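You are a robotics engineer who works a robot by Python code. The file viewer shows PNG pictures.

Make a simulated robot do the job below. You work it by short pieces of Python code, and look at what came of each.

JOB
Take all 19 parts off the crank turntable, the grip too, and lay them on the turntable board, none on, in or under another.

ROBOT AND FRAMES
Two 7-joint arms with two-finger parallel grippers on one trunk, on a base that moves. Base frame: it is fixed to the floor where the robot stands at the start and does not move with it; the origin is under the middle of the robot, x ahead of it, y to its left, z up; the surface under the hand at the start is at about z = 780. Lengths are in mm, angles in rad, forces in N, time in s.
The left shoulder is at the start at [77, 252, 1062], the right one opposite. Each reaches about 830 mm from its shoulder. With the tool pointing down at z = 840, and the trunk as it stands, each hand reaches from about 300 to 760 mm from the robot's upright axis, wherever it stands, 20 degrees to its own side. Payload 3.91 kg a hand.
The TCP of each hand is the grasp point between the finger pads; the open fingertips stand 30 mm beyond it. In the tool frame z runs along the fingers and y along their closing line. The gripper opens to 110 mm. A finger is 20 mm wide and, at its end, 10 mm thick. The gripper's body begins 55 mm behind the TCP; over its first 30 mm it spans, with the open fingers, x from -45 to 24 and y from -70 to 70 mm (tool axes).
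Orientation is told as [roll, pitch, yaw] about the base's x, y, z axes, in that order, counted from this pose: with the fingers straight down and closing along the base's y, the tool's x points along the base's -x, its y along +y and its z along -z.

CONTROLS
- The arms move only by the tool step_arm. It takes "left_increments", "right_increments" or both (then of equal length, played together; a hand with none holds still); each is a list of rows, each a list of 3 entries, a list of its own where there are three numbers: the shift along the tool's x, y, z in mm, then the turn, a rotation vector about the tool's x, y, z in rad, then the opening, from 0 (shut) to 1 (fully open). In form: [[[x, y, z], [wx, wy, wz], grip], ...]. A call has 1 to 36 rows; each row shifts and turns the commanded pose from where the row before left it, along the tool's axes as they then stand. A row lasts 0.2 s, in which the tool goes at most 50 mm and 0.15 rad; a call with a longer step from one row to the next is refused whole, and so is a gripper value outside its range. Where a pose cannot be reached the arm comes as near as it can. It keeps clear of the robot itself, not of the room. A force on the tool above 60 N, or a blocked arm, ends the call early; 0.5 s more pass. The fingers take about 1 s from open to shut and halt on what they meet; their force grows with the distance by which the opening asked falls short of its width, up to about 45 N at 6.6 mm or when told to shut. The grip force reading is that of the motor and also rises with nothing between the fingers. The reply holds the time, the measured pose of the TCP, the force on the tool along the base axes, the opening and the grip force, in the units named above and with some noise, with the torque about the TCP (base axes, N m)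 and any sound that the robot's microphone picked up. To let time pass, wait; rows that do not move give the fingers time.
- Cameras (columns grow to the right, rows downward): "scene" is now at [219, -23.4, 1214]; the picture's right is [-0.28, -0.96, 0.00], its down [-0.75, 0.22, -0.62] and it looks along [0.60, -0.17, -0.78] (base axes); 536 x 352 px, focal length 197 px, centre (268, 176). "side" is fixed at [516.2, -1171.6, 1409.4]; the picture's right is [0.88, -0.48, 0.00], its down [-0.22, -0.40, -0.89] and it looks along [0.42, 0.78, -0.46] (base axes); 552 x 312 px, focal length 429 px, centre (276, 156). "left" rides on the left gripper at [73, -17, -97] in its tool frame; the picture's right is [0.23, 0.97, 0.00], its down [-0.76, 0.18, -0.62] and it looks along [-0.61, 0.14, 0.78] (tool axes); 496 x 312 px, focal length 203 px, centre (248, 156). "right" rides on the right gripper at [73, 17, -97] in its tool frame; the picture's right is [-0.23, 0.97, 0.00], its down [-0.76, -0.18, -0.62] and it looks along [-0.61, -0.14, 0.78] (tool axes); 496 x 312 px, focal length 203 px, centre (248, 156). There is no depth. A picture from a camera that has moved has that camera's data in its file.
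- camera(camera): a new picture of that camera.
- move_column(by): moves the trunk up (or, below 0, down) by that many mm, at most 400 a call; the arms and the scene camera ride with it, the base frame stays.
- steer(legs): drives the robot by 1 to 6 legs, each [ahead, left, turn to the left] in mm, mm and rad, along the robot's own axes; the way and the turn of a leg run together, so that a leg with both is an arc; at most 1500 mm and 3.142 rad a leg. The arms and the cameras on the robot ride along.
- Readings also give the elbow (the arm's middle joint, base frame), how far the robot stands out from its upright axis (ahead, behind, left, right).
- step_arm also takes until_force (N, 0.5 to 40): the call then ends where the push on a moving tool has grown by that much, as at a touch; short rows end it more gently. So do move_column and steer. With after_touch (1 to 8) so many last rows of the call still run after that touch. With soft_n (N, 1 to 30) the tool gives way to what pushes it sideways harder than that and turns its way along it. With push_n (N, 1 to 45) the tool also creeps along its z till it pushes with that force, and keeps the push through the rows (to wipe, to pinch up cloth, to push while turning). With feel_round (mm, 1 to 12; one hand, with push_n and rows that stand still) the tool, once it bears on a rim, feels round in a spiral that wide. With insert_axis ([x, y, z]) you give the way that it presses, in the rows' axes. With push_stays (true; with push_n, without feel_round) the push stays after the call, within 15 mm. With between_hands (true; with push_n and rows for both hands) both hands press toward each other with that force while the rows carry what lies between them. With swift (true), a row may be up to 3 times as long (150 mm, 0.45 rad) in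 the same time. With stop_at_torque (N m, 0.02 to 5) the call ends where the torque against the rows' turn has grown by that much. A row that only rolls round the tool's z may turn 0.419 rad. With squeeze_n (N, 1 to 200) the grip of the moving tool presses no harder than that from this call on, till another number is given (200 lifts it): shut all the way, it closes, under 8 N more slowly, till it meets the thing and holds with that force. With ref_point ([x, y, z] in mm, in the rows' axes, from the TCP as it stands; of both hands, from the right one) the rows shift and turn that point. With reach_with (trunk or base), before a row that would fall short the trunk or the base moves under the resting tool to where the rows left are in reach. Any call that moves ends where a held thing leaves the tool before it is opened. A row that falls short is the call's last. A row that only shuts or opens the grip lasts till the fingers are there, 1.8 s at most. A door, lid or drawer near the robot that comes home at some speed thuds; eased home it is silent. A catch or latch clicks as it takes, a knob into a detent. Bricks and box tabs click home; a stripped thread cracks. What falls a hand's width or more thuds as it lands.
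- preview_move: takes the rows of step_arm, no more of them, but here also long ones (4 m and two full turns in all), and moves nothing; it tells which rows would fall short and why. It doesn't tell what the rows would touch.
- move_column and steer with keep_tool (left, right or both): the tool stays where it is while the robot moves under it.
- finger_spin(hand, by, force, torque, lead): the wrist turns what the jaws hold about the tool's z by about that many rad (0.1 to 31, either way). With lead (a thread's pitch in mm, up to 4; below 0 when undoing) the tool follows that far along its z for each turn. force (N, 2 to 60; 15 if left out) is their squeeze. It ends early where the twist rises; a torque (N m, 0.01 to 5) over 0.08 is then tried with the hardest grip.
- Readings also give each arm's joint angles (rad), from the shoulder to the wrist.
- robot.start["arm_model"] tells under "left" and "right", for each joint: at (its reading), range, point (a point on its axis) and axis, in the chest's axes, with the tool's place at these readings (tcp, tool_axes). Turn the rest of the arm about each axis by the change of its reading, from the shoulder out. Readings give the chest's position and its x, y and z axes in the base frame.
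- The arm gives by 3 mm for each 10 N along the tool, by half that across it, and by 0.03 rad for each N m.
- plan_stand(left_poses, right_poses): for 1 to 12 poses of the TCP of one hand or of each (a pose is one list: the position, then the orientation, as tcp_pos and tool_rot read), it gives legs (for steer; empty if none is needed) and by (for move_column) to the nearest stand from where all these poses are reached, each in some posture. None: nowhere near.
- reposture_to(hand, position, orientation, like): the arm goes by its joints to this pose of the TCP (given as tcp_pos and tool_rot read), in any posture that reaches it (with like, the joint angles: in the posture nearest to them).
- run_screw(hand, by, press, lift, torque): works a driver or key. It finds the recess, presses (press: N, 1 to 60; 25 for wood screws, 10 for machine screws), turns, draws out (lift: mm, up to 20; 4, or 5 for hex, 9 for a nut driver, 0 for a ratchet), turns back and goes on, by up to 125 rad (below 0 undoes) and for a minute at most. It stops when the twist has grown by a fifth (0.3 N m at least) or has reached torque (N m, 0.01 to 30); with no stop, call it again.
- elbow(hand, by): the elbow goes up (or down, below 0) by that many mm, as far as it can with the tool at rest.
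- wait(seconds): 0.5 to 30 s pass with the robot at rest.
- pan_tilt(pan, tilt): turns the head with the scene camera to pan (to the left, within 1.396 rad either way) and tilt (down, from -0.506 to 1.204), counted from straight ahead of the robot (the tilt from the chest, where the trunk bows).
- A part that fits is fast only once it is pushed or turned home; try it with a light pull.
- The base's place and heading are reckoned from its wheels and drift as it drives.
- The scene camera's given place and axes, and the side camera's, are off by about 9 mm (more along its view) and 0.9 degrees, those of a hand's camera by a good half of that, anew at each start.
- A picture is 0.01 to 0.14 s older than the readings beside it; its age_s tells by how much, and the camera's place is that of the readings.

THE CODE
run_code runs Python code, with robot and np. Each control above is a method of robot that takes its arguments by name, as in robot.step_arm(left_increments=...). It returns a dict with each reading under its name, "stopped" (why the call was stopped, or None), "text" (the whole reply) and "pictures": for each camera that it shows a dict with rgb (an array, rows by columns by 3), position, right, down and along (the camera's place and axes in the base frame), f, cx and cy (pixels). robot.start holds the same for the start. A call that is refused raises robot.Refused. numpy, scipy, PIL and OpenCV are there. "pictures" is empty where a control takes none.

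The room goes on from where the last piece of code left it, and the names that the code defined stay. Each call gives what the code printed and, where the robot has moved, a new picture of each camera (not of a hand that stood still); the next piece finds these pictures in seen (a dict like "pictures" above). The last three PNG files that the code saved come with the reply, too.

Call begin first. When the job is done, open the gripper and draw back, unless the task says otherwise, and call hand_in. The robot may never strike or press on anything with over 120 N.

Request:
begin()

```text
The code runs in /workdir/runs/start0.
time: 0.0
left_tcp_pos: [428.7, 257.7, 1040.3]
left_tool_rot: [0.001, 0.001, 0.002]
left_contact_force: [0.1, 0.1, -0.5]
left_torque: [0.0, -0.03, 0.03]
left_gripper_width: 110.1
left_grip_force: 0.1
left_joint angles: [2.222, 0.927, -1.129, 2.026, 1.866, -2.0, 1.18]
left_elbow: [299.0, 501.7, 1094.2]
right_tcp_pos: [423.4, -85.4, 1102.2]
right_tool_rot: [0.0, -0.002, 0.0]
right_contact_force: [0.0, 0.0, -0.1]
right_torque: [0.02, -0.01, -0.04]
right_gripper_width: 110.1
right_grip_force: 0.1
right_joint angles: [2.381, 0.403, -1.148, 1.789, -1.204, 2.011, -1.623]
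right_elbow: [380.1, -357.6, 1152.6]
trunk travel left (down, up): [-325.0, 189.0]
robot x, y, heading: [1.2, 1.5, 0.003]
stands out: [477.0, 311.0, 577.0, 427.0]
chest position: [59.7, -0.1, 1072.9]
chest axes: [[0.8457, 0.0, -0.5337], [0.0, 1.0, 0.0], [0.5337, 0.0, 0.8457]]
head pan, tilt: [-0.283, 0.899]
at 0 s; pictures: scene, right, left, side
```

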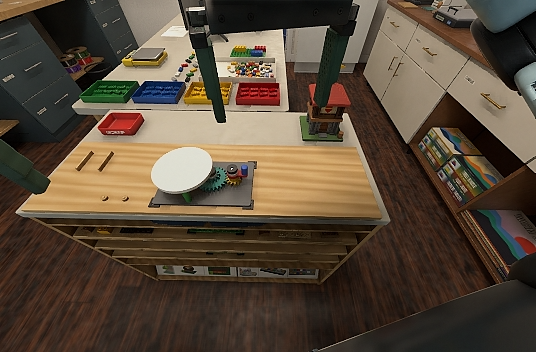

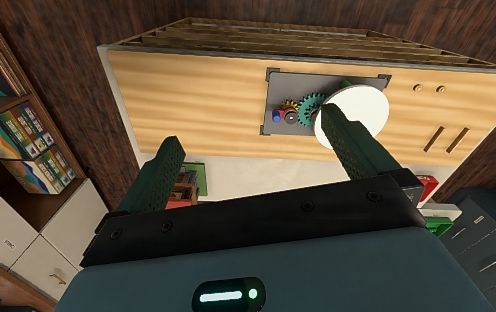

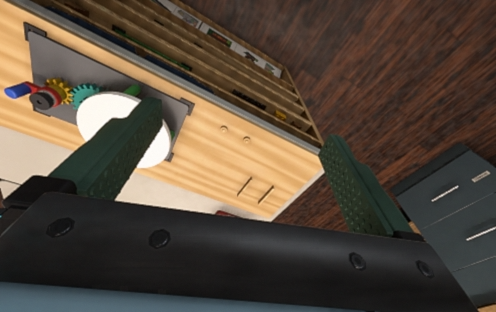

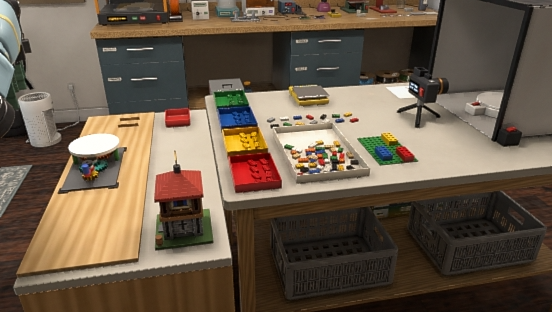

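```python
import numpy as np, cv2, json
from PIL import Image
print(robot.start.keys())
print(robot.start['arm_model'])
def crop(p, box, s, name):
    im = Image.fromarray(p['rgb']).crop(box)
    im = im.resize((im.width*s, im.height*s), Image.LANCZOS)
    im.save(name)
P = robot.start['pictures']
for k,v in P.items():
    print(k, {a:b for a,b in v.items() if a!='rgb'})
crop(P['scene'], (60,130,290,230), 5, 'a.png')
crop(P['right'], (250,55,480,165), 5, 'b.png')
crop(P['side'], (40,100,160,210), 8, 'c.png')
```

```text
dict_keys(['stopped', 'text', 'time', 'left_tcp_pos', 'left_tool_rot', 'left_contact_force', 'left_torque', 'left_gripper_width', 'left_grip_force', 'left_joint angles', 'left_elbow', 'right_tcp_pos', 'right_tool_rot', 'right_contact_force', 'right_torque', 'right_gripper_width', 'right_grip_force', 'right_joint angles', 'right_elbow', 'trunk travel left (down, up)', 'robot x, y, heading', 'stands out', 'chest position', 'chest axes', 'head pan, tilt', 'pictures', 'arm_model'])
{'left': {'at': [2.2218, 0.92625, -1.12853, 2.0272, 1.86506, -1.99962, 1.17914], 'range': [[-1.15192, 2.96706], [-0.40143, 2.56563], [-2.56563, 2.56563], [0.03491, 2.51327], [-2.86234, 2.86234], [-2.00713, 2.00713], [-3.00197, 3.00197]], 'point': [[20.0, 182.0, 0.0], [20.0, 252.0, 0.0], [67.7, 331.8, 36.4], [188.5, 501.7, 144.5], [212.7, 433.5, 217.5], [227.8, 258.1, 329.9], [257.2, 258.1, 283.4]], 'axis': [[0.0, -1.0, 0.0], [-0.6061, 0.0, 0.7954], [-0.478, -0.7993, -0.3642], [0.8198, -0.2571, -0.5116], [-0.0724, 0.8398, -0.5381], [-0.7813, -0.3831, -0.4927], [-0.5337, 0.0007, 0.8457]], 'slides': [False, False, False, False, False, False, False], 'tcp': [329.2, 258.0, 169.3], 'tool_axes': [[-0.8457, -0.0016, -0.5337], [-0.001, 1.0, -0.0014], [0.5337, -0.0007, -0.8457]]}, 'right':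 {'at': [2.38098, 0.40282, -1.1479, 1.78861, -1.20375, 2.00992, -1.62316], 'range': [[-1.15192, 2.96706], [-0.40143, 2.56563], [-2.56563, 2.56563], [0.03491, 2.51327], [-2.86234, 2.86234], [-2.00713, 2.00713], [-3.00197, 3.00197]], 'point': [[20.0, -182.0, 0.0], [20.0, -252.0, 0.0], [83.3, -291.1, 66.5], [229.5, -357.3, 238.1], [229.4, -274.5, 298.9], [190.4, -85.7, 379.4], [219.8, -85.7, 332.9]], 'axis': [[0.0, -1.0, 0.0], [0.7245, 0.0, -0.6893], [0.6341, -0.3921, 0.6664], [-0.7716, -0.3775, 0.512], [-0.1867, 0.9038, 0.3851], [-0.8445, 0.0526, -0.5329], [0.5336, 0.0001, -0.8457]], 'slides': [False, False, False, False, False, False, False], 'tcp': [291.8, -85.7, 218.7], 'tool_axes': [[-0.8457, 0.0002, -0.5336], [0.0001, 1.0, 0.0002], [0.5336, 0.0001, -0.8457]]}}
scene {'position': array([ 219. ,  -23.4, 1214. ]), 'right': array([-0.2791, -0.9603,  0.    ]), 'down': array([-0.7512,  0.2183, -0.6229]), 'along': array([ 0.5981, -0.1738, -0.7823]), 'f': 196.7, 'cx': 268.0, 'cy': 176.0, 'age_s': 0.057}
right {'position': array([ 350.9,  -69.3, 1199.4]), 'right': array([2.271e-01, 9.739e-01, 6.000e-04]), 'down': array([ 0.7624, -0.1782,  0.6221]), 'along': array([ 0.606 , -0.1409, -0.783 ]), 'f': 203.1, 'cx': 248.0, 'cy': 156.0, 'age_s': 0.035}
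left {'position': array([ 355.2,  241.1, 1137.9]), 'right': array([-0.2279,  0.9737, -0.0014]), 'down': array([0.7606, 0.179 , 0.6241]), 'along': array([ 0.6079,  0.1412, -0.7814]), 'f': 203.1, 'cx': 248.0, 'cy': 156.0, 'age_s': 0.044}
side {'position': array([  516.2, -1171.6,  1409.4]), 'right': array([ 0.8783, -0.4781,  0.    ]), 'down': array([-0.2202, -0.4046, -0.8876]), 'along': array([ 0.4243,  0.7796, -0.4607]), 'f': 428.6, 'cx': 276.0, 'cy': 156.0, 'age_s': 0.058}
at 0 s; pictures: a.png, b.png, c.png
```

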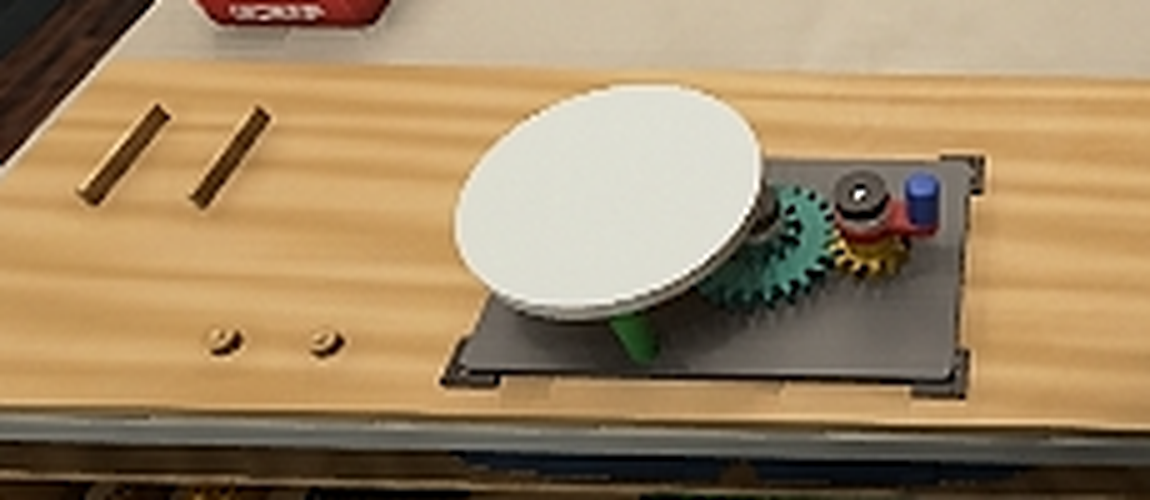

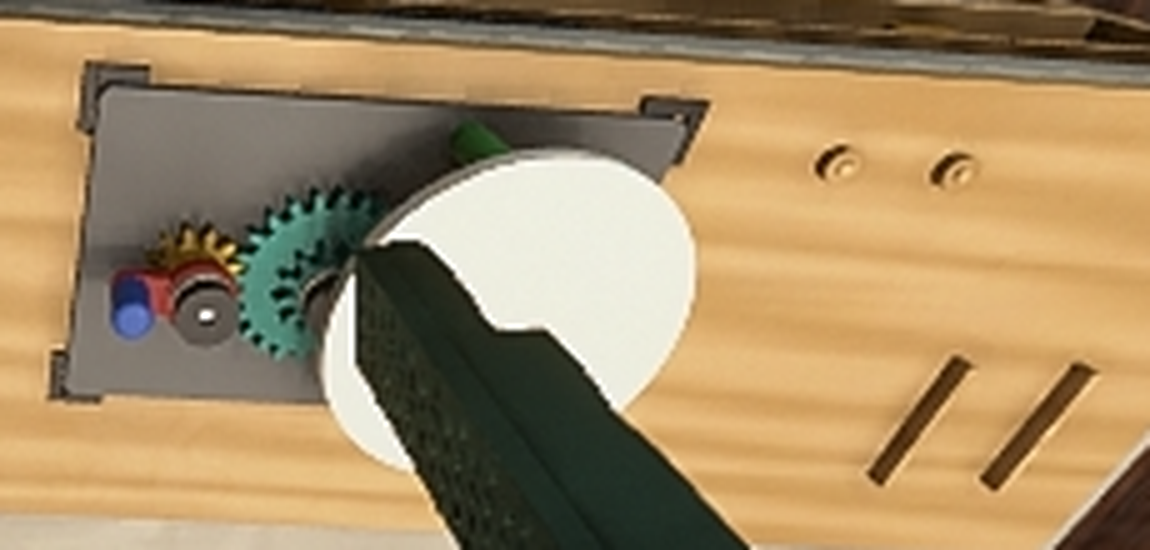

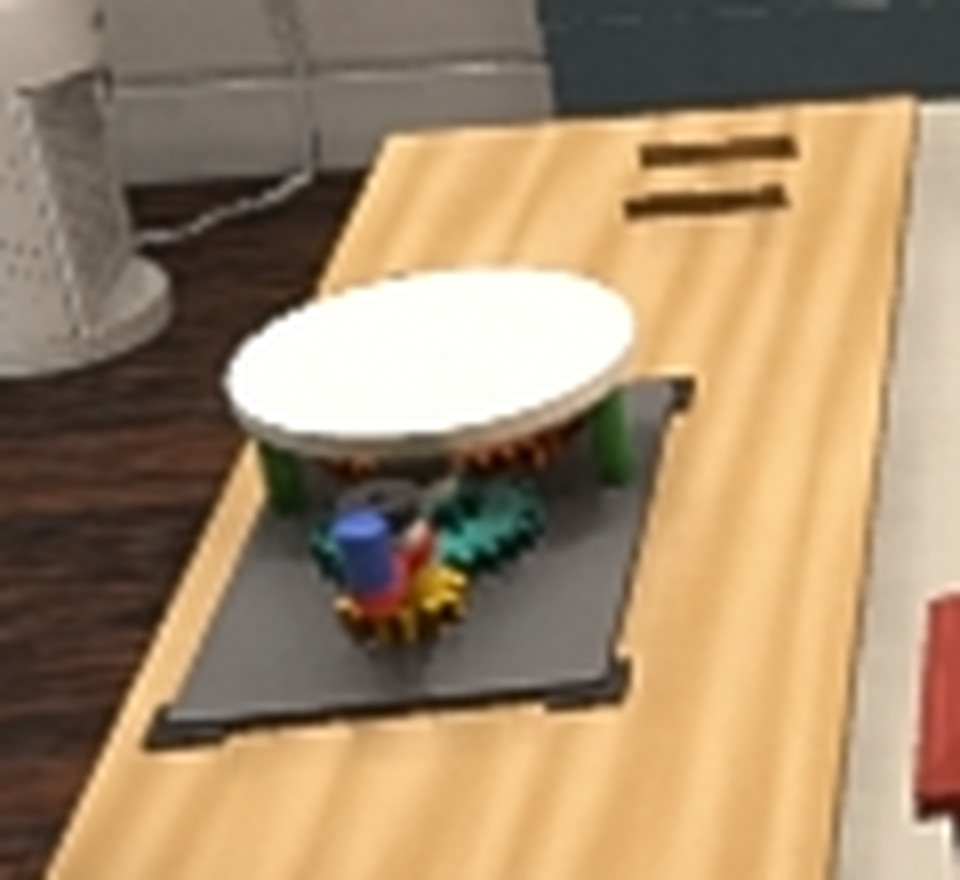

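```python
from scipy.spatial.transform import Rotation as Rot
R0=np.diag([-1.,1,-1])
def rpy2R(r): return Rot.from_euler('xyz',r).as_matrix()@R0
def R2rpy(R): return Rot.from_matrix(R@R0.T).as_euler('xyz')
S={'last':robot.start}
def ray(p,u,v):
    d=p['along']+p['right']*(u-p['cx'])/p['f']+p['down']*(v-p['cy'])/p['f']
    return np.array(p['position'],float), d/np.linalg.norm(d)
def onz(p,u,v,z):
    o,d=ray(p,u,v); return o+d*(z-o[2])/d[2]
def proj(p,X):
    X=np.asarray(X,float)-p['position']
    z=X@p['along']
    return np.stack([p['cx']+p['f']*(X@p['right'])/z, p['cy']+p['f']*(X@p['down'])/z],-1)
def tri(obs):
    A=np.zeros((3,3));b=np.zeros(3)
    for p,u,v in obs:
        o,d=ray(p,u,v);M=np.eye(3)-np.outer(d,d);A+=M;b+=M@o
    X=np.linalg.solve(A,b)
    return X,[np.round(proj(p,X)-[u,v],1) for p,u,v in obs]
np.set_printoptions(precision=2,suppress=True,linewidth=160)
sc,rt,lf,sd=P['scene'],P['right'],P['left'],P['side']
print('platter',tri([(sc,60+608/5,130+195/5),(rt,250+510/5,55+315/5),(sd,40+430/8,100+352/8)]))
print('grip',tri([(sc,60+922/5,130+185/5),(rt,250+132/5,55+318/5),(sd,40+360/8,100+522/8)]))
print('cap',tri([(sc,60+860/5,130+193/5),(rt,250+206/5,55+316/5),(lf,40,101)]))
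print('pin1',tri([(sc,60+325/5,130+340/5),(rt,250+842/5,55+163/5),(lf,224,129)]))
print('pin2',tri([(sc,60+222/5,130+340/5),(rt,250+958/5,55+172/5),(lf,247,138)]))
for n,u,v in [('bNL',19,209),('bNR',381,219),('bFR',355,148),('bFL',86,136),('pNL',151,205),('pNR',251,206),('pFR',254,163)]:
    print(n,onz(sc,u,v,780))
for n,u,v in [('bNL',88,117),('bNR',18,272),('bFR',138,260),('bFL',154,112)]:
    print(n,onz(sd,u,v,780))
```

```text
platter (array([582.61,  89.92, 849.12]), [array([ 0.8, -1.6]), array([3.4, 1.9]), array([-1.6,  2.6])])
grip (array([541.65, -56.15, 858.88]), [array([-0.6, -2.7]), array([1.5, 0.7]), array([-2.1,  2.7])])
cap (array([545.85, -29.21, 852.35]), [array([ 0.9, -1.4]), array([ 0.7, -1.5]), array([ 1.3, -0.1])])
pin1 (array([574.36, 242.96, 787.71]), [array([3.3, 0.3]), array([ 3.7, -1. ]), array([0.2, 1.3])])
pin2 (array([589.33, 293.25, 785.2 ]), [array([3.9, 0.7]), array([ 4.3, -1.7]), array([0. , 2.4])])
bNL [622.94 504.39 780.  ]
bNR [ 348.26 -343.65  780.  ]
bFR [ 582.89 -417.34  780.  ]
bFL [886.98 420.34 780.  ]
pNL [543.39 189.88 780.  ]
pNR [470.13 -51.85 780.  ]
pFR [609.95 -93.6  780.  ]
bNL [614.07 528.29 780.  ]
bNR [ 368.94 -311.46  780.  ]
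bFR [ 598.19 -393.91  780.  ]
bFL [851.52 458.57 780.  ]
at 0 s; pictures: none, as the robot has not moved
```

```python
def upd(r):
    if 'right_tcp_pos' in r or 'left_tcp_pos' in r:
        S['last']={**S['last'],**{k:v for k,v in r.items() if k!='pictures'}}
    return r
def pose(h):
    L=S['last']; return np.array(L[h+'_tcp_pos'],float), rpy2R(L[h+'_tool_rot'])
G={'left':1.0,'right':1.0}
def rep(r,h):
    L=S['last']
    print(h,'pos',np.array(L[h+'_tcp_pos']),'rot',np.round(L[h+'_tool_rot'],3).tolist(),'F',L[h+'_contact_force'],'T',L[h+'_torque'],'w',L[h+'_gripper_width'],'gf',L[h+'_grip_force'],'stopped:',r.get('stopped'), {k:v for k,v in r.items() if 'sound' in k})
def rows_to(p0,Ra,p1,Rb,g,step=40,astep=0.12):
    rv=Rot.from_matrix(Ra.T@Rb).as_rotvec()
    n=max(1,int(np.ceil(max(np.linalg.norm(p1-p0)/step,np.linalg.norm(rv)/astep))))
    rows=[];Rc=Ra.copy()
    for i in range(n):
        rows.append([(Rc.T@(p1-p0)/n).tolist(),(rv/n).tolist(),float(g)])
        Rc=Rc@Rot.from_rotvec(rv/n).as_matrix()
    return rows
def go(h,p=None,R=None,g=None,step=40,astep=0.12,quiet=False,hold=0,**kw):
    p0,Ra=pose(h)
    p1=p0 if p is None else np.array(p,float)
    Rb=Ra if R is None else (rpy2R(R) if np.ndim(R)==1 else R)
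    if g is not None: G[h]=g
    rows=rows_to(p0,Ra,p1,Rb,G[h],step,astep)
    rows+= [[[0,0,0],[0,0,0],float(G[h])]]*hold
    for i in range(0,len(rows),36):
        r=upd(robot.step_arm(**{h+'_increments':rows[i:i+36]},**kw))
        if r['stopped']: break
    if not quiet or r['stopped']: rep(r,h)
    return r
def prev(h,p,R):
    p0,Ra=pose(h)
    Rb=rpy2R(R) if np.ndim(R)==1 else R
    rows=rows_to(p0,Ra,np.array(p,float),Rb,G[h],40,0.12)
    r=robot.preview_move(**{h+'_increments':rows}); print(r['text']); return r
def cam(c):
    r=robot.camera(camera=c); return r['pictures'][c]
def save(p,name,s=3,box=None):
    if box is None: box=(0,0,p['rgb'].shape[1],p['rgb'].shape[0])
    crop(p,box,s,name)
prev('right',[520,-50,960],[0,0,-0.283])
r=go('right',[520,-50,960],[0,0,-0.283])
print(r['text'])
p1=cam('right'); save(p1,'a.png',3)
```

```text
every row is in reach
right pos [519.  -51.  960.8] rot [-0.008, 0.004, -0.28] F [-0.4, -0.2, -0.2] T [-0.03, 0.01, 0.03] w 110.1 gf 0.1 stopped: None {}
time: 1.5
left_tcp_pos: [428.7, 257.7, 1040.4]
left_tool_rot: [0.001, 0.001, 0.002]
left_contact_force: [0.3, -0.6, -0.8]
left_torque: [-0.03, 0.02, 0.02]
left_gripper_width: 110.1
left_grip_force: 0.0
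left_joint angles: [2.22, 0.927, -1.129, 2.028, 1.864, -1.998, 1.18]
left_elbow: [296.9, 502.9, 1093.9]
right_tcp_pos: [519.0, -51.0, 960.8]
right_tool_rot: [-0.008, 0.004, -0.28]
right_contact_force: [-0.4, -0.2, -0.2]
right_torque: [-0.03, 0.01, 0.03]
right_gripper_width: 110.1
right_grip_force: 0.1
right_joint angles: [2.295, 0.325, -1.525, 1.567, -1.412, 1.674, -1.607]
right_elbow: [395.9, -330.0, 1114.0]
right joints allow a turn about the tool's z of: [4.712, -1.396]
trunk travel left (down, up): [-325.0, 189.0]
robot x, y, heading: [1.2, 1.5, 0.003]
stands out: [568.0, 311.0, 577.0, 392.0]
chest position: [59.7, -0.1, 1073.4]
chest axes: [[0.846, -0.0001, -0.5332], [0.0001, 1.0, 0.0], [0.5332, 0.0, 0.846]]
head pan, tilt: [-0.283, 0.899]
at 2 s; pictures: scene, right, side, a.png
```

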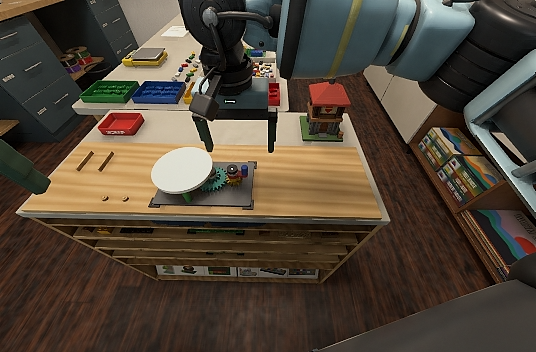

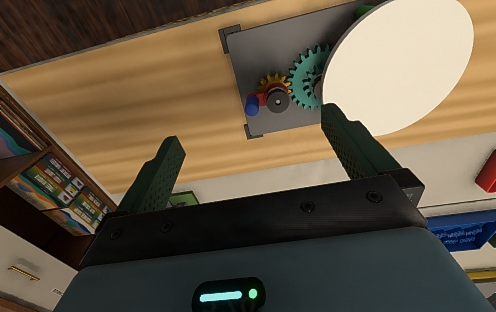

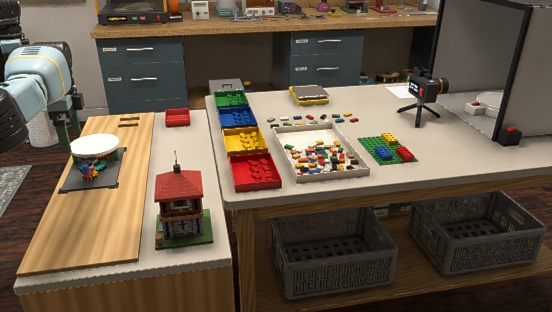

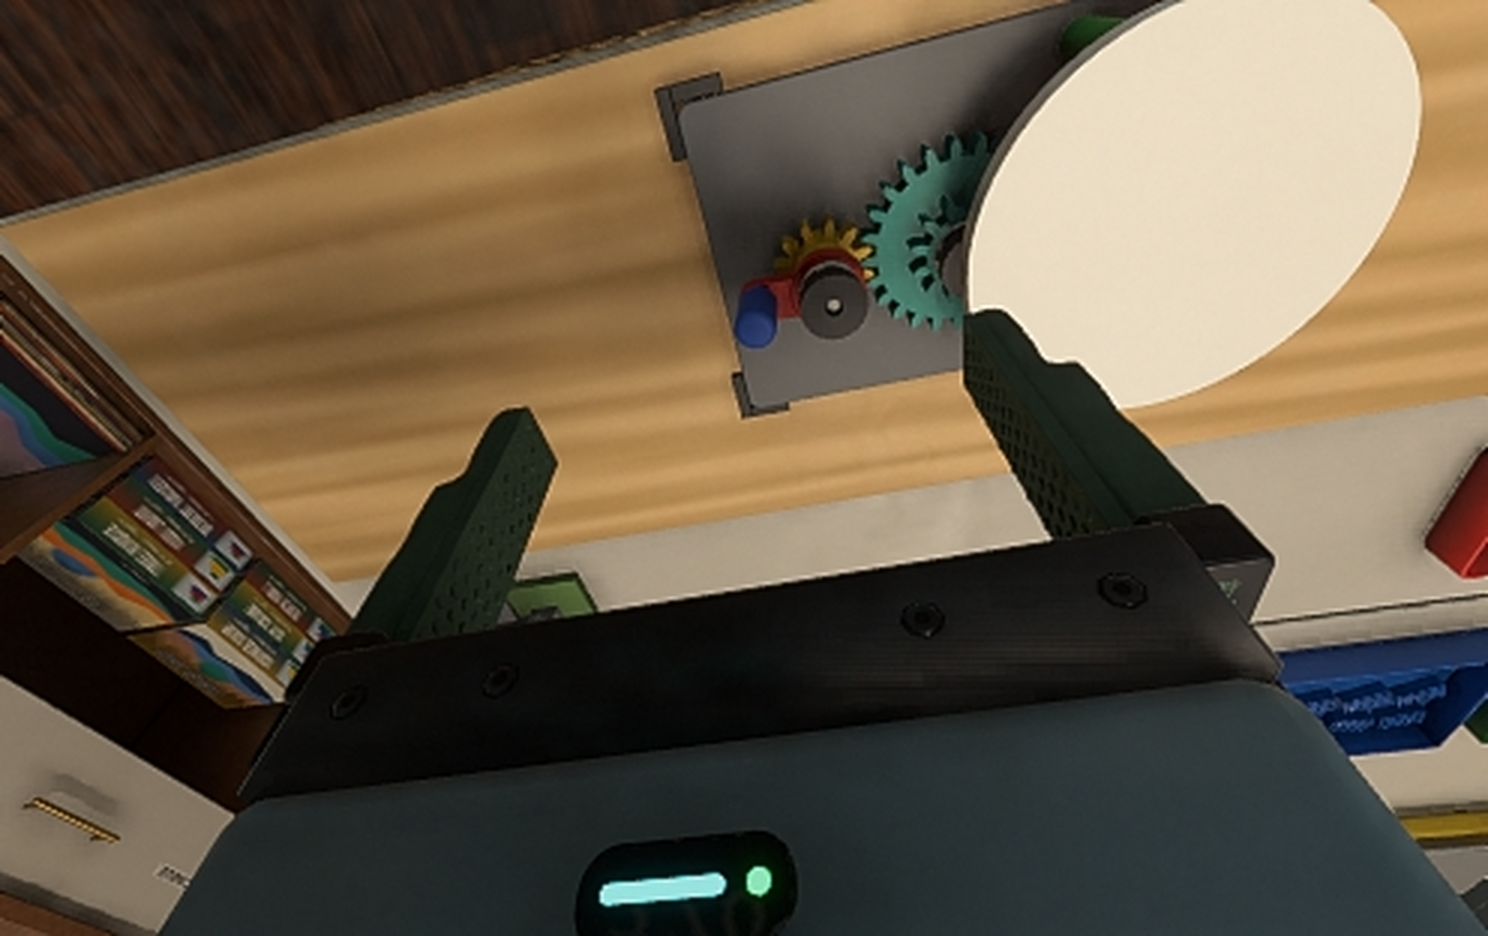

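```python
go('right',[430,-200,1030],[0,0,0])
r=upd(robot.steer(legs=[[0,0,-0.286],[0,205,0]]))
print(r['text'])
r=upd(robot.pan_tilt(pan=0,tilt=0.899))
```

```text
right pos [ 430.3 -198.2 1026.3] rot [0.007, -0.01, -0.002] F [-0.1, 0.0, -0.3] T [-0.02, 0.04, -0.01] w 110.1 gf 0.0 stopped: None {}
time: 6.6
left_tcp_pos: [547.0, 321.0, 1040.8]
left_tool_rot: [-0.001, 0.001, -0.295]
left_contact_force: [-0.2, -0.8, 0.1]
left_torque: [0.0, 0.01, 0.02]
left_gripper_width: 110.1
left_grip_force: 0.1
left_joint angles: [2.232, 0.923, -1.124, 2.023, 1.873, -2.007, 1.182]
left_elbow: [494.5, 591.0, 1091.0]
right_tcp_pos: [415.9, -117.2, 1026.9]
right_tool_rot: [0.009, -0.007, -0.3]
right_contact_force: [-1.3, 0.2, 1.9]
right_torque: [0.02, 0.05, 0.03]
right_gripper_width: 110.1
right_grip_force: 0.0
right_joint angles: [2.428, 0.819, -1.407, 2.033, -1.222, 1.801, -1.866]
right_elbow: [224.9, -346.8, 1134.6]
trunk travel left (down, up): [-321.0, 194.0]
robot x, y, heading: [62.0, 199.0, -0.293]
stands out: [477.0, 312.0, 576.0, 543.0]
chest position: [120.5, 181.4, 1069.8]
chest axes: [[0.8067, -0.2463, -0.5373], [0.2923, 0.9563, 0.0005], [0.5137, -0.1574, 0.8434]]
head pan, tilt: [-0.283, 0.899]
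at 8 s; pictures: scene, right, left, side
```

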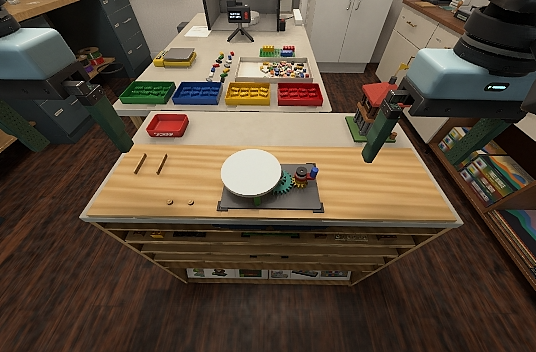

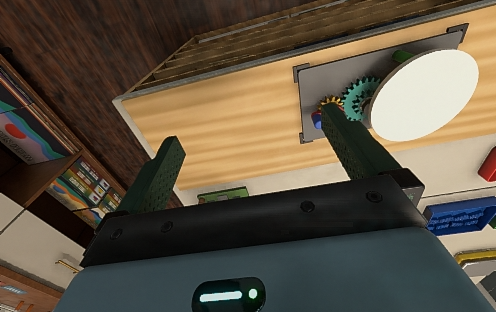

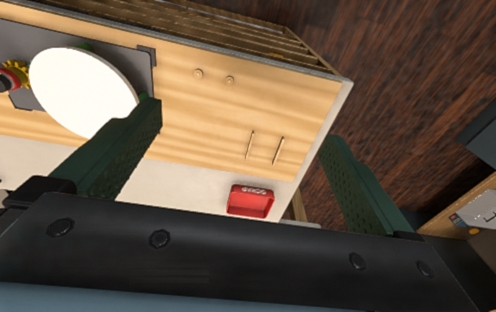

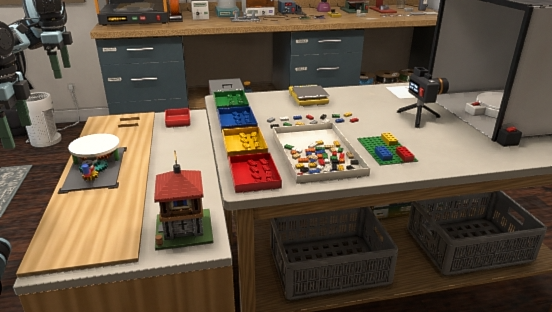

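```python
PSI=-0.283; OW=np.array([62.,199.,0]); RW=Rot.from_euler('z',PSI).as_matrix()
def toW(X): return RW.T@(np.array(X,float)-OW)
def toB(X): return RW@np.array(X,float)+OW
def pose(h):
    L=S['last']; return toW(L[h+'_tcp_pos']), RW.T@rpy2R(L[h+'_tool_rot'])
def picW(p):
    q=dict(p); q['position']=toW(p['position'])
    for k in ('right','down','along'): q[k]=RW.T@np.array(p[k])
    return q
def force(h): return RW.T@np.array(S['last'][h+'_contact_force'])
def rep(r,h):
    L=S['last']; p,R=pose(h)
    snd=[l for l in r['text'].split('\n') if 'sound' in l or 'heard' in l or 'microph' in l]
    print(h,'pos',p.round(1),'rot',np.round(R2rpy(R),3).tolist(),'F',force(h).round(1),'T',(RW.T@np.array(L[h+'_torque'])).round(2),'w',L[h+'_gripper_width'],'gf',L[h+'_grip_force'],'stop:',r.get('stopped'),snd if snd else '')
PICS=[]
def cam(c):
    r=robot.camera(camera=c); upd(r); q=picW(r['pictures'][c]); q['cam']=c
    if c in('left','right'): q['tool']=pose(c)
    q['id']=len(PICS); PICS.append(q); return q
def Rdir(yaw,tilt,roll=0):
    # fingers lean 'tilt' from straight down toward heading 'yaw'
    return Rot.from_euler('z',yaw).as_matrix()@Rot.from_euler('y',-tilt).as_matrix()@R0@Rot.from_euler('z',roll).as_matrix()
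r=robot.camera(camera='scene'); print(r.keys())
s=cam('scene')
for n,u,v in [('bNL',85,215),('bNR',458,220),('bFR',410,150),('bFL',130,145),('pNL',219,209),('pNR',323,211),('pFR',316,164),('pin',171,202),('pin',191,202)]:
    print(n,onz(s,u,v,780))
print(onz(s,251,171,849),onz(s,315,169,858),onz(s,301,170,852))
print(pose('right'),pose('left'))
prev('right',[500,-190,900],Rdir(1.57,0.6))
```

```text
dict_keys(['stopped', 'text', 'taken', 'pictures'])
bNL [450.66 436.59 780.  ]
bNR [ 426.83 -454.69  780.  ]
bFR [ 663.88 -450.37  780.  ]
bFL [697.33 432.93 780.  ]
pNL [463.11 115.85 780.  ]
pNR [ 454.52 -139.24  780.  ]
pFR [ 608.84 -147.46  780.  ]
pin [484.54 239.94 780.  ]
pin [483.93 189.42 780.  ]
[526.38  35.06 849.  ] [ 523.14 -116.1   858.  ] [525.53 -84.2  852.  ]
(array([ 426.82, -203.93, 1027.  ]), array([[-1.  ,  0.02,  0.01],
       [ 0.02,  1.  ,  0.01],
       [-0.01,  0.01, -1.  ]])) (array([ 432.81,  251.77, 1040.4 ]), array([[-1.  ,  0.01, -0.  ],
       [ 0.01,  1.  , -0.  ],
       [ 0.  , -0.  , -1.  ]]))
right hand would fall short: row 10, 11, 12, 13, 14 (row 10: joint 7 at its end (1 is at the shoulder); short by 10.0 mm and 0.105 rad; another posture of the arm reaches the last pose; with reach_with the robot looks for a place from which the rows are in reach)
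at 8 s; pictures: scene, side
```

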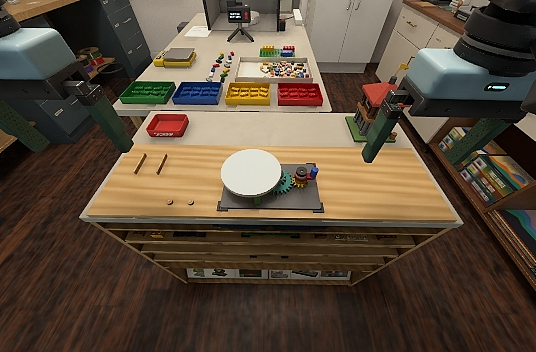

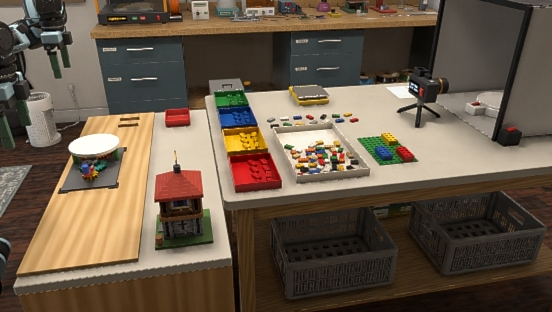

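```python
r=prev('right',[455,-130,880],Rdir(0.5,0.65))
if 'every row' in r['text']:
    go('right',[430,-150,930],Rdir(0.5,0.65))
    go('right',[455,-130,880],Rdir(0.5,0.65))
    a=cam('right'); print(a['position'])
def show(p,name,s=3,box=None,flip=True):
    if box is None: box=(0,0,p['rgb'].shape[1],p['rgb'].shape[0])
    im=Image.fromarray(p['rgb']).crop(box); im=im.resize((im.width*s,im.height*s),Image.LANCZOS)
    if flip: im=im.rotate(180)
    im.save(name)
show(a,'a.png',5,(170,0,450,180))
```

```text
every row is in reach
right pos [ 430.8 -149.3  930.8] rot [-0.005, -0.65, 0.507] F [-0.3  0.4  0.3] T [-0.03  0.04 -0.01] w 110.1 gf 0.1 stop: None 
right pos [ 454.7 -131.1  878.5] rot [-0.004, -0.651, 0.502] F [ 0.2  0.2 -0.2] T [-0.    0.01 -0.02] w 110.1 gf 0.1 stop: None 
[ 343.69 -171.97  912.  ]
at 11 s; pictures: scene, right, side, a.png
```

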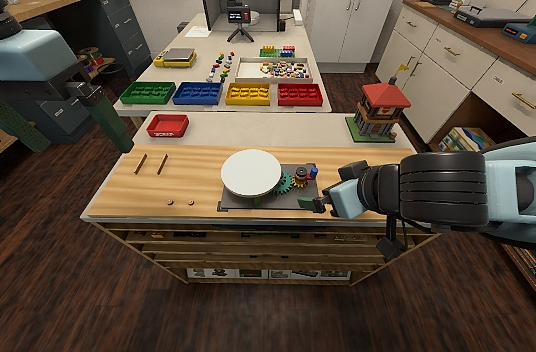

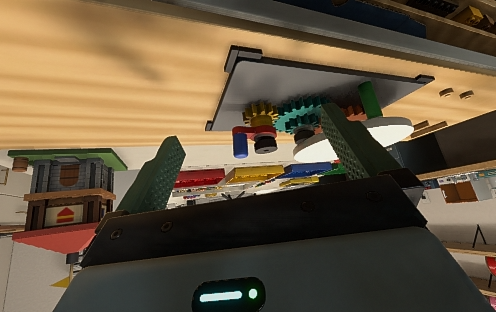

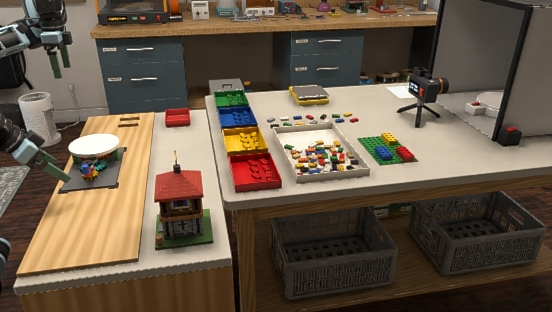

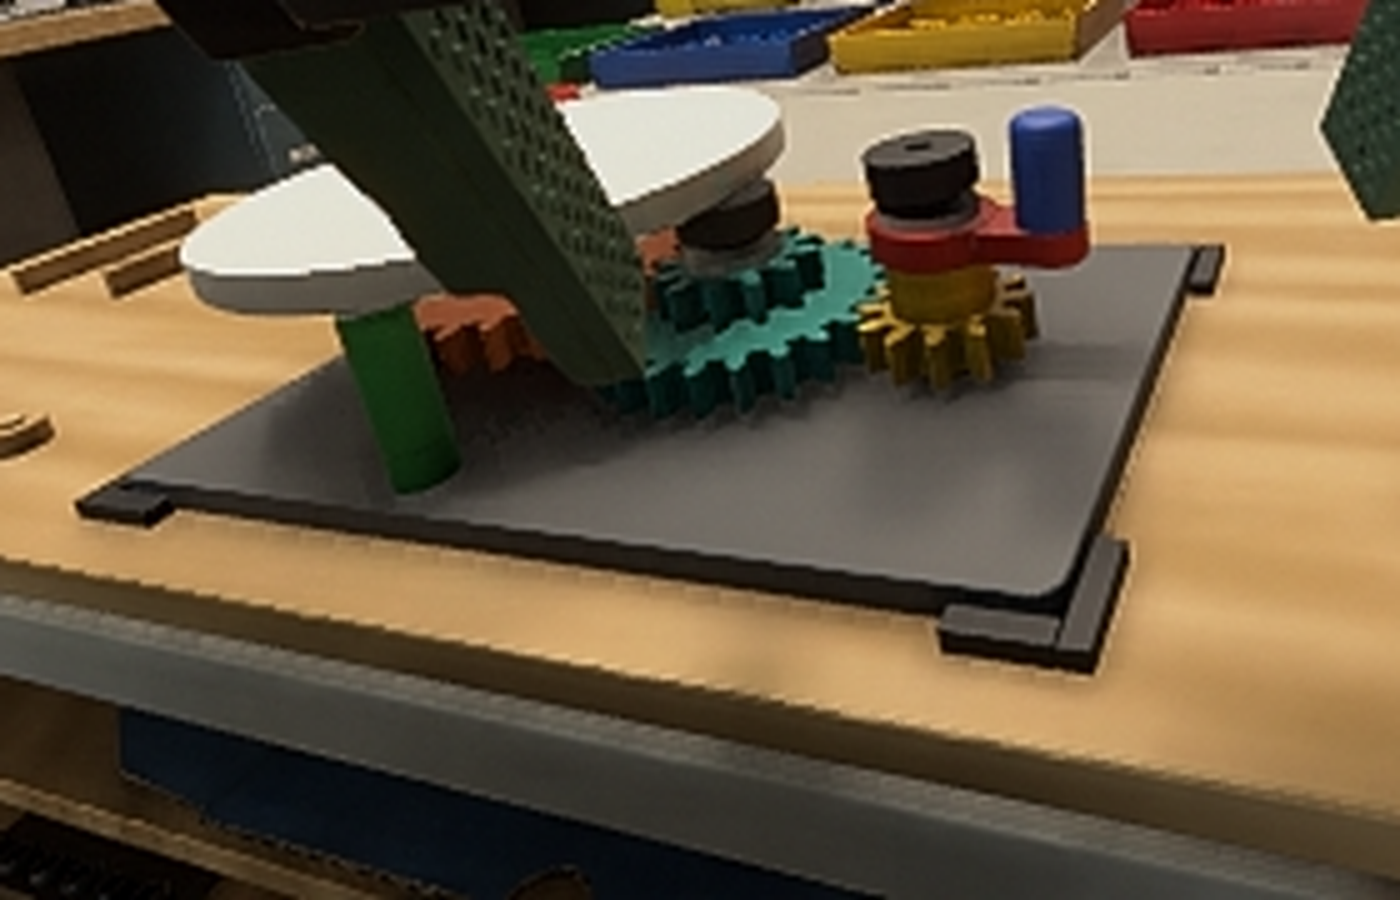

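```python
r=prev('right',[425,-45,832],Rdir(0.6,1.0))
if 'every row' in r['text']:
    go('right',[410,-90,860],Rdir(0.6,1.0))
    go('right',[425,-45,832],Rdir(0.6,1.0))
    a=cam('right'); print(a['position'])
    show(a,'a.png',6,(150,20,400,160))
```

```text
right hand would fall short: row 4 (row 4: joint 5 at its end (1 is at the shoulder); short by 17.0 mm and 0.07 rad; another posture of the arm reaches the last pose; with reach_with the robot looks for a place from which the rows are in reach)
at 11 s; pictures: scene, side
```

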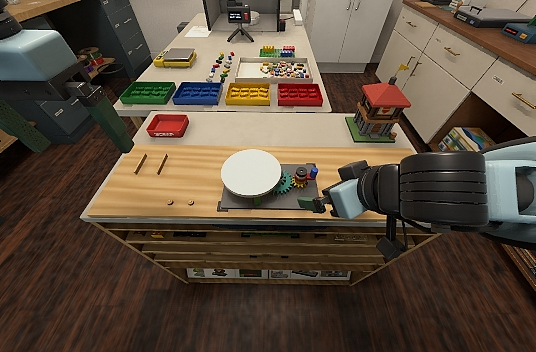

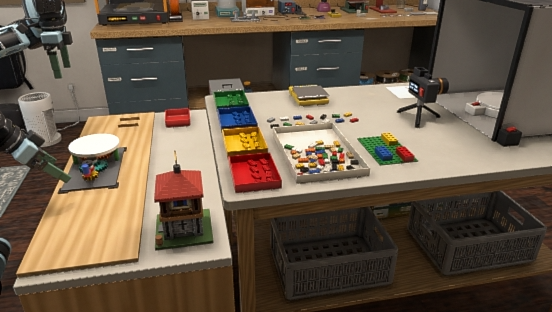

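```python
print(S['last']['right_joint angles'], toW(S['last']['right_elbow']))
for p,R in [([425,-45,832],Rdir(0.6,0.85)),([425,-45,832],Rdir(0.8,1.0)),([425,-45,832],Rdir(0.4,1.0)),([425,-25,832],Rdir(0.3,0.9)),([425,-45,822],Rdir(0.6,0.75)),([425,-25,822],Rdir(0.3,0.75))]:
    prev('right',p,R)
```

```text
[2.028, 0.873, -1.567, 2.402, -2.251, 1.246, -2.032] [ 309.13 -490.39 1032.4 ]
every row is in reach
every row is in reach
right hand would fall short: row 4 (row 4: joint 5 at its end (1 is at the shoulder); short by 21.0 mm and 0.07 rad; another posture of the arm reaches the last pose; with reach_with the robot looks for a place from which the rows are in reach)
every row is in reach
every row is in reach
every row is in reach
at 11 s; pictures: scene, side
```

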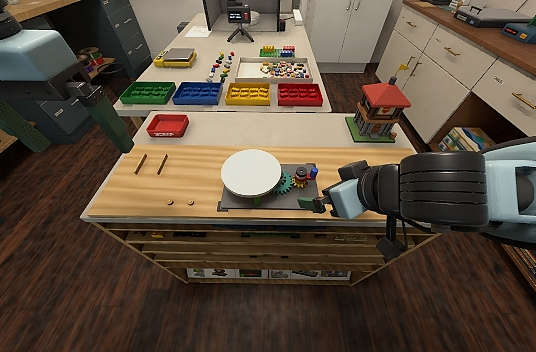

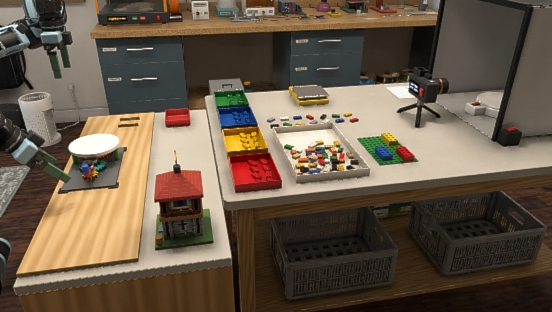

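```python
go('right',[415,-70,860],Rdir(0.3,0.9))
go('right',[420,-5,832],Rdir(0.3,0.9),step=25)
a=cam('right'); print(a['position'])
show(a,'a.png',6,(150,20,400,160))
```

```text
right pos [423.5 -82.1 864.6] rot [0.001, -0.846, 0.335] F [-0.7 -1.  -0.2] T [0.   0.03 0.02] w 110.1 gf 0.1 stop: None 
right pos [419.   -3.6 832.3] rot [0.002, -0.894, 0.302] F [ 0.5 -0.6 -0.2] T [-0.03  0.    0.01] w 110.1 gf 0.1 stop: None 
[297.45 -24.41 836.5 ]
at 13 s; pictures: scene, right, side, a.png
```

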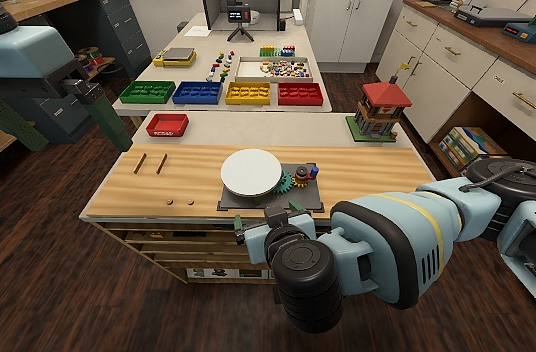

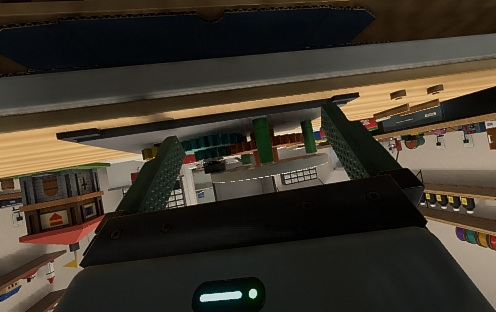

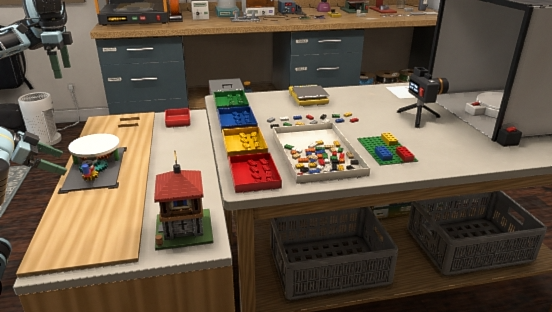

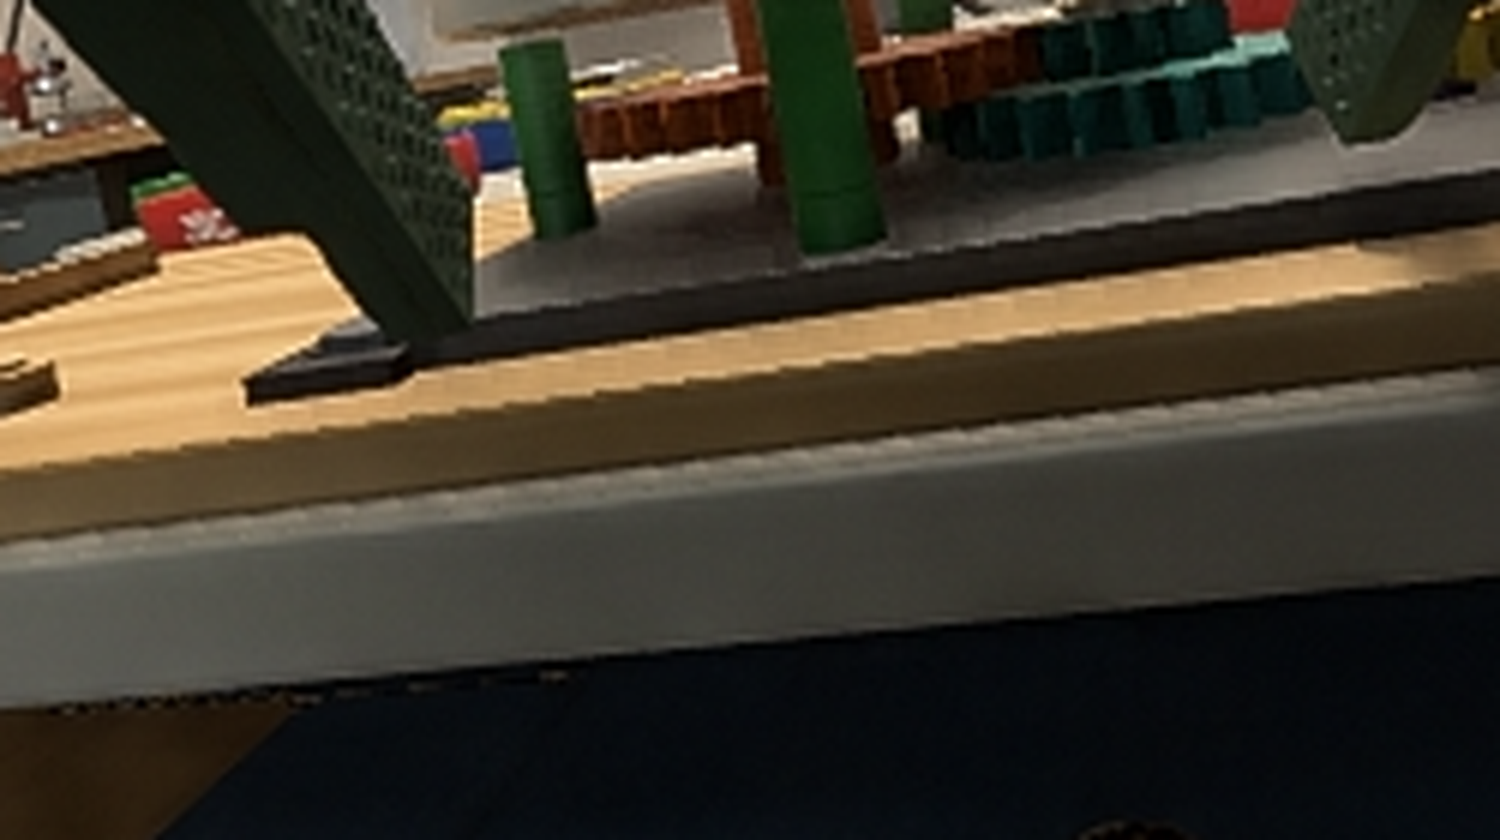

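```python
def camavg(c,n=4):
    qs=[cam(c) for i in range(n)]
    q=dict(qs[-1]); q['rgb']=np.mean([x['rgb'].astype(float) for x in qs],0).round().astype(np.uint8)
    for k in ('position','right','down','along'): q[k]=np.mean([x[k] for x in qs],0)
    if 'tool' in q: pass
    del PICS[-n:]; q['id']=len(PICS); PICS.append(q)
    return q
def show(p,name,s=3,box=None,flip=True,gam=1.0):
    if box is None: box=(0,0,p['rgb'].shape[1],p['rgb'].shape[0])
    rgb=(255*(p['rgb']/255.)**gam).astype(np.uint8)
    im=Image.fromarray(rgb).crop(box); im=im.resize((im.width*s,im.height*s),Image.BICUBIC)
    if flip: im=im.rotate(180)
    im.save(name)
a=camavg('right',5)
show(a,'a.png',9,(175,105,345,195),gam=0.6)
print(a['tool'])
```

```text
(array([418.96,  -3.55, 832.3 ]), array([[-0.6 , -0.3 ,  0.74],
       [-0.19,  0.95,  0.23],
       [-0.78,  0.  , -0.63]]))
at 13 s; pictures: a.png
```

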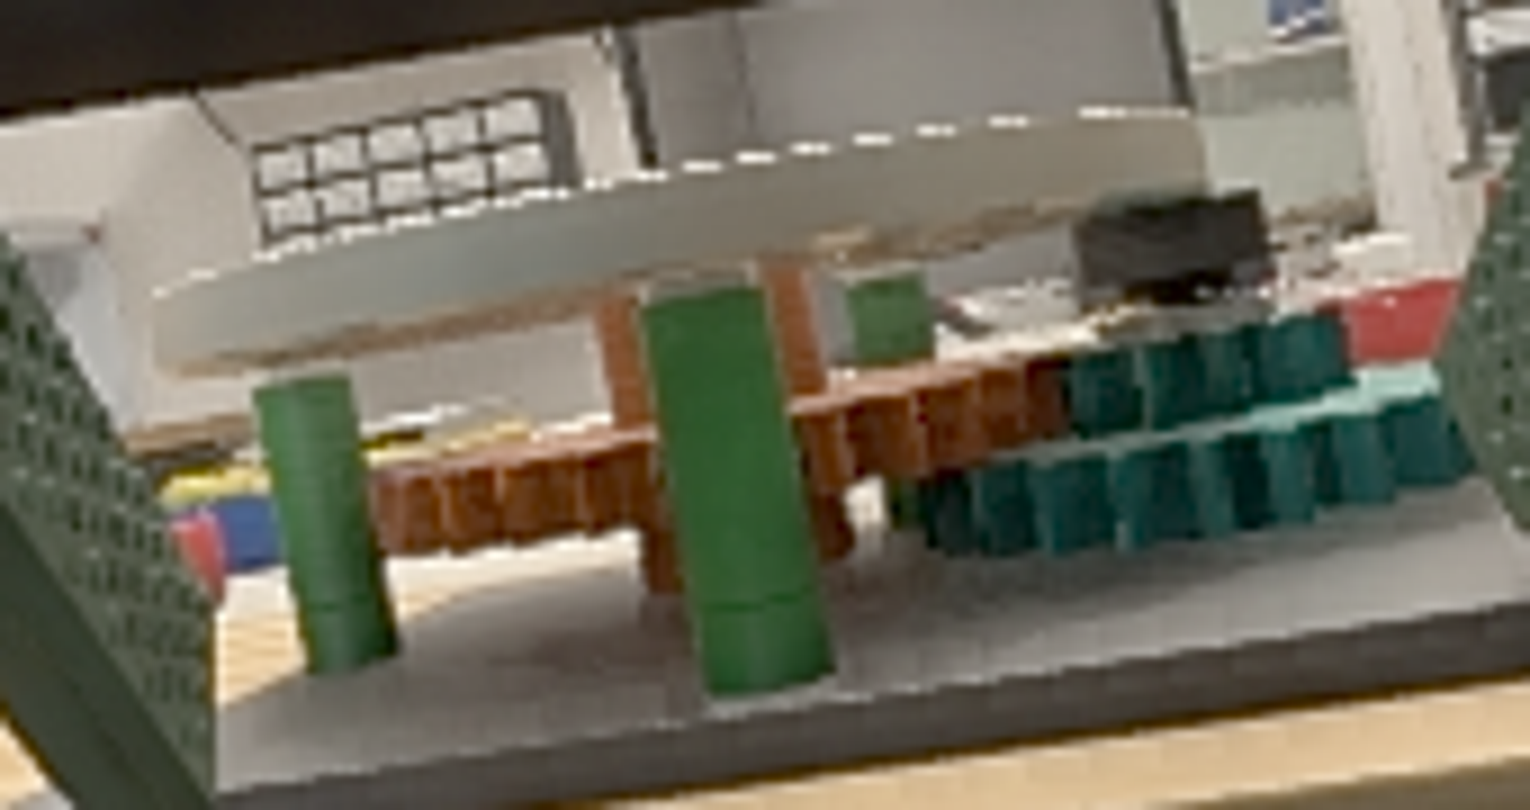

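```python
go('right',[415,-70,900],Rdir(0.3,0.75),quiet=True)
go('right',[440,-40,950],Rdir(0.2,0.3),quiet=True)
def ok(h,p,R):
    p0,Ra=pose(h)
    rows=rows_to(p0,Ra,np.array(p,float),R,G[h],40,0.12)
    r=robot.preview_move(**{h+'_increments':rows[:36]})
    if 'every row' not in r['text']: print('NO',p,r['text'][:200]); return False
    return True
def lookpose(X,R,dist,uv=(248,85),h='right'):
    # TCP position such that point X appears at pixel uv at that distance
    sg=1 if h=='right' else -1
    c=np.array([73,17*sg,-97.]); rr=np.array([-0.23*sg,0.97,0]); dd=np.array([-0.76,-0.18*sg,-0.62]); al=np.array([-0.61,-0.14*sg,0.78])
    d=al+rr*(uv[0]-248)/203+dd*(uv[1]-156)/203; d/=np.linalg.norm(d)
    return np.array(X,float)-R@(c+d*dist)
CAL={'right':[],'left':[]}
PC=np.array([526,35,845.])
for yaw,tilt,dist,uv in [(0.2,0.3,230,(250,80)),(0.9,0.3,240,(250,80)),(0.9,0.0,220,(260,85)),(0.3,0.0,200,(250,85)),(0.0,-0.15,260,(300,70)),(-0.6,0.0,220,(240,85)),(-1.2,0.0,220,(250,80)),(-1.2,0.25,260,(200,70)),(-0.5,0.3,240,(260,80)),(0,0.1,300,(380,70))]:
    R=Rdir(yaw,tilt); p=lookpose(PC,R,dist,uv)
    if p[2]<905: print('low',p); continue
    if ok('right',p,R):
        go('right',p,R,hold=2); CAL['right'].append(camavg('right',2))
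def mosaic(ps,name,cols=3):
    rows=(len(ps)+cols-1)//cols
    M=np.zeros((312*rows,496*cols,3),np.uint8)
    for i,p in enumerate(ps):
        im=p['rgb'] if isinstance(p,dict) else p
        M[i//cols*312:i//cols*312+312,i%cols*496:i%cols*496+496]=im
    Image.fromarray(M).save(name)
mosaic(CAL['right'],'a.png')
```

```text
right pos [491.7  23.3 962.2] rot [-0.002, -0.299, 0.199] F [-0.5 -0.2  0.2] T [0.02 0.02 0.02] w 110.1 gf 0.1 stop: None 
right pos [502.6   5.6 971.2] rot [-0.001, -0.301, 0.903] F [-1.  -0.3  0.2] T [-0.02  0.03 -0.01] w 110.1 gf 0.1 stop: None 
right pos [536.8  23.3 954.1] rot [0.005, -0.0, 0.904] F [-1.   0.4 -0.3] T [0.   0.02 0.03] w 110.1 gf 0.0 stop: None 
right pos [533.6  35.5 937. ] rot [-0.007, -0.002, 0.295] F [-0.   0.5 -0.5] T [-0.02 -0.03 -0.01] w 110.1 gf 0.1 stop: None 
right pos [541.  -26.3 990.2] rot [0.002, 0.153, 0.001] F [-0.  -0.6  0.6] T [ 0.01 -0.02  0.01] w 110.1 gf 0.0 stop: None 
right pos [530.2  39.5 955.9] rot [0.003, 0.0, -0.6] F [ 1.3  0.7 -0.3] T [-0.04 -0.    0.03] w 110.1 gf 0.1 stop: None 
right pos [525.5  27.2 958.1] rot [-0.003, 0.002, -1.2] F [-0.6 -0.5 -0.2] T [ 0.   -0.05 -0.01] w 110.1 gf 0.1 stop: None 
NO [567.4   71.4  992.58] right hand would fall short: row 3 (row 3: the arm would meet the robot's body; short by 19.0 mm and 0.07 rad; no clear posture reaches the last pose from here; it does with the base 100.0 mm ahead an
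right pos [482.1  43.6 966.5] rot [-0.001, -0.301, -0.5] F [0.1 0.5 0.2] T [ 0.01 -0.04 -0.02] w 110.1 gf 0.0 stop: None 
right pos [ 481.2 -118.8  992.5] rot [-0.004, -0.104, 0.001] F [-0.3  0.7  0. ] T [-0.03  0.    0.03] w 110.1 gf 0.1 stop: None
at 29 s; pictures: scene, right, side, a.png
```

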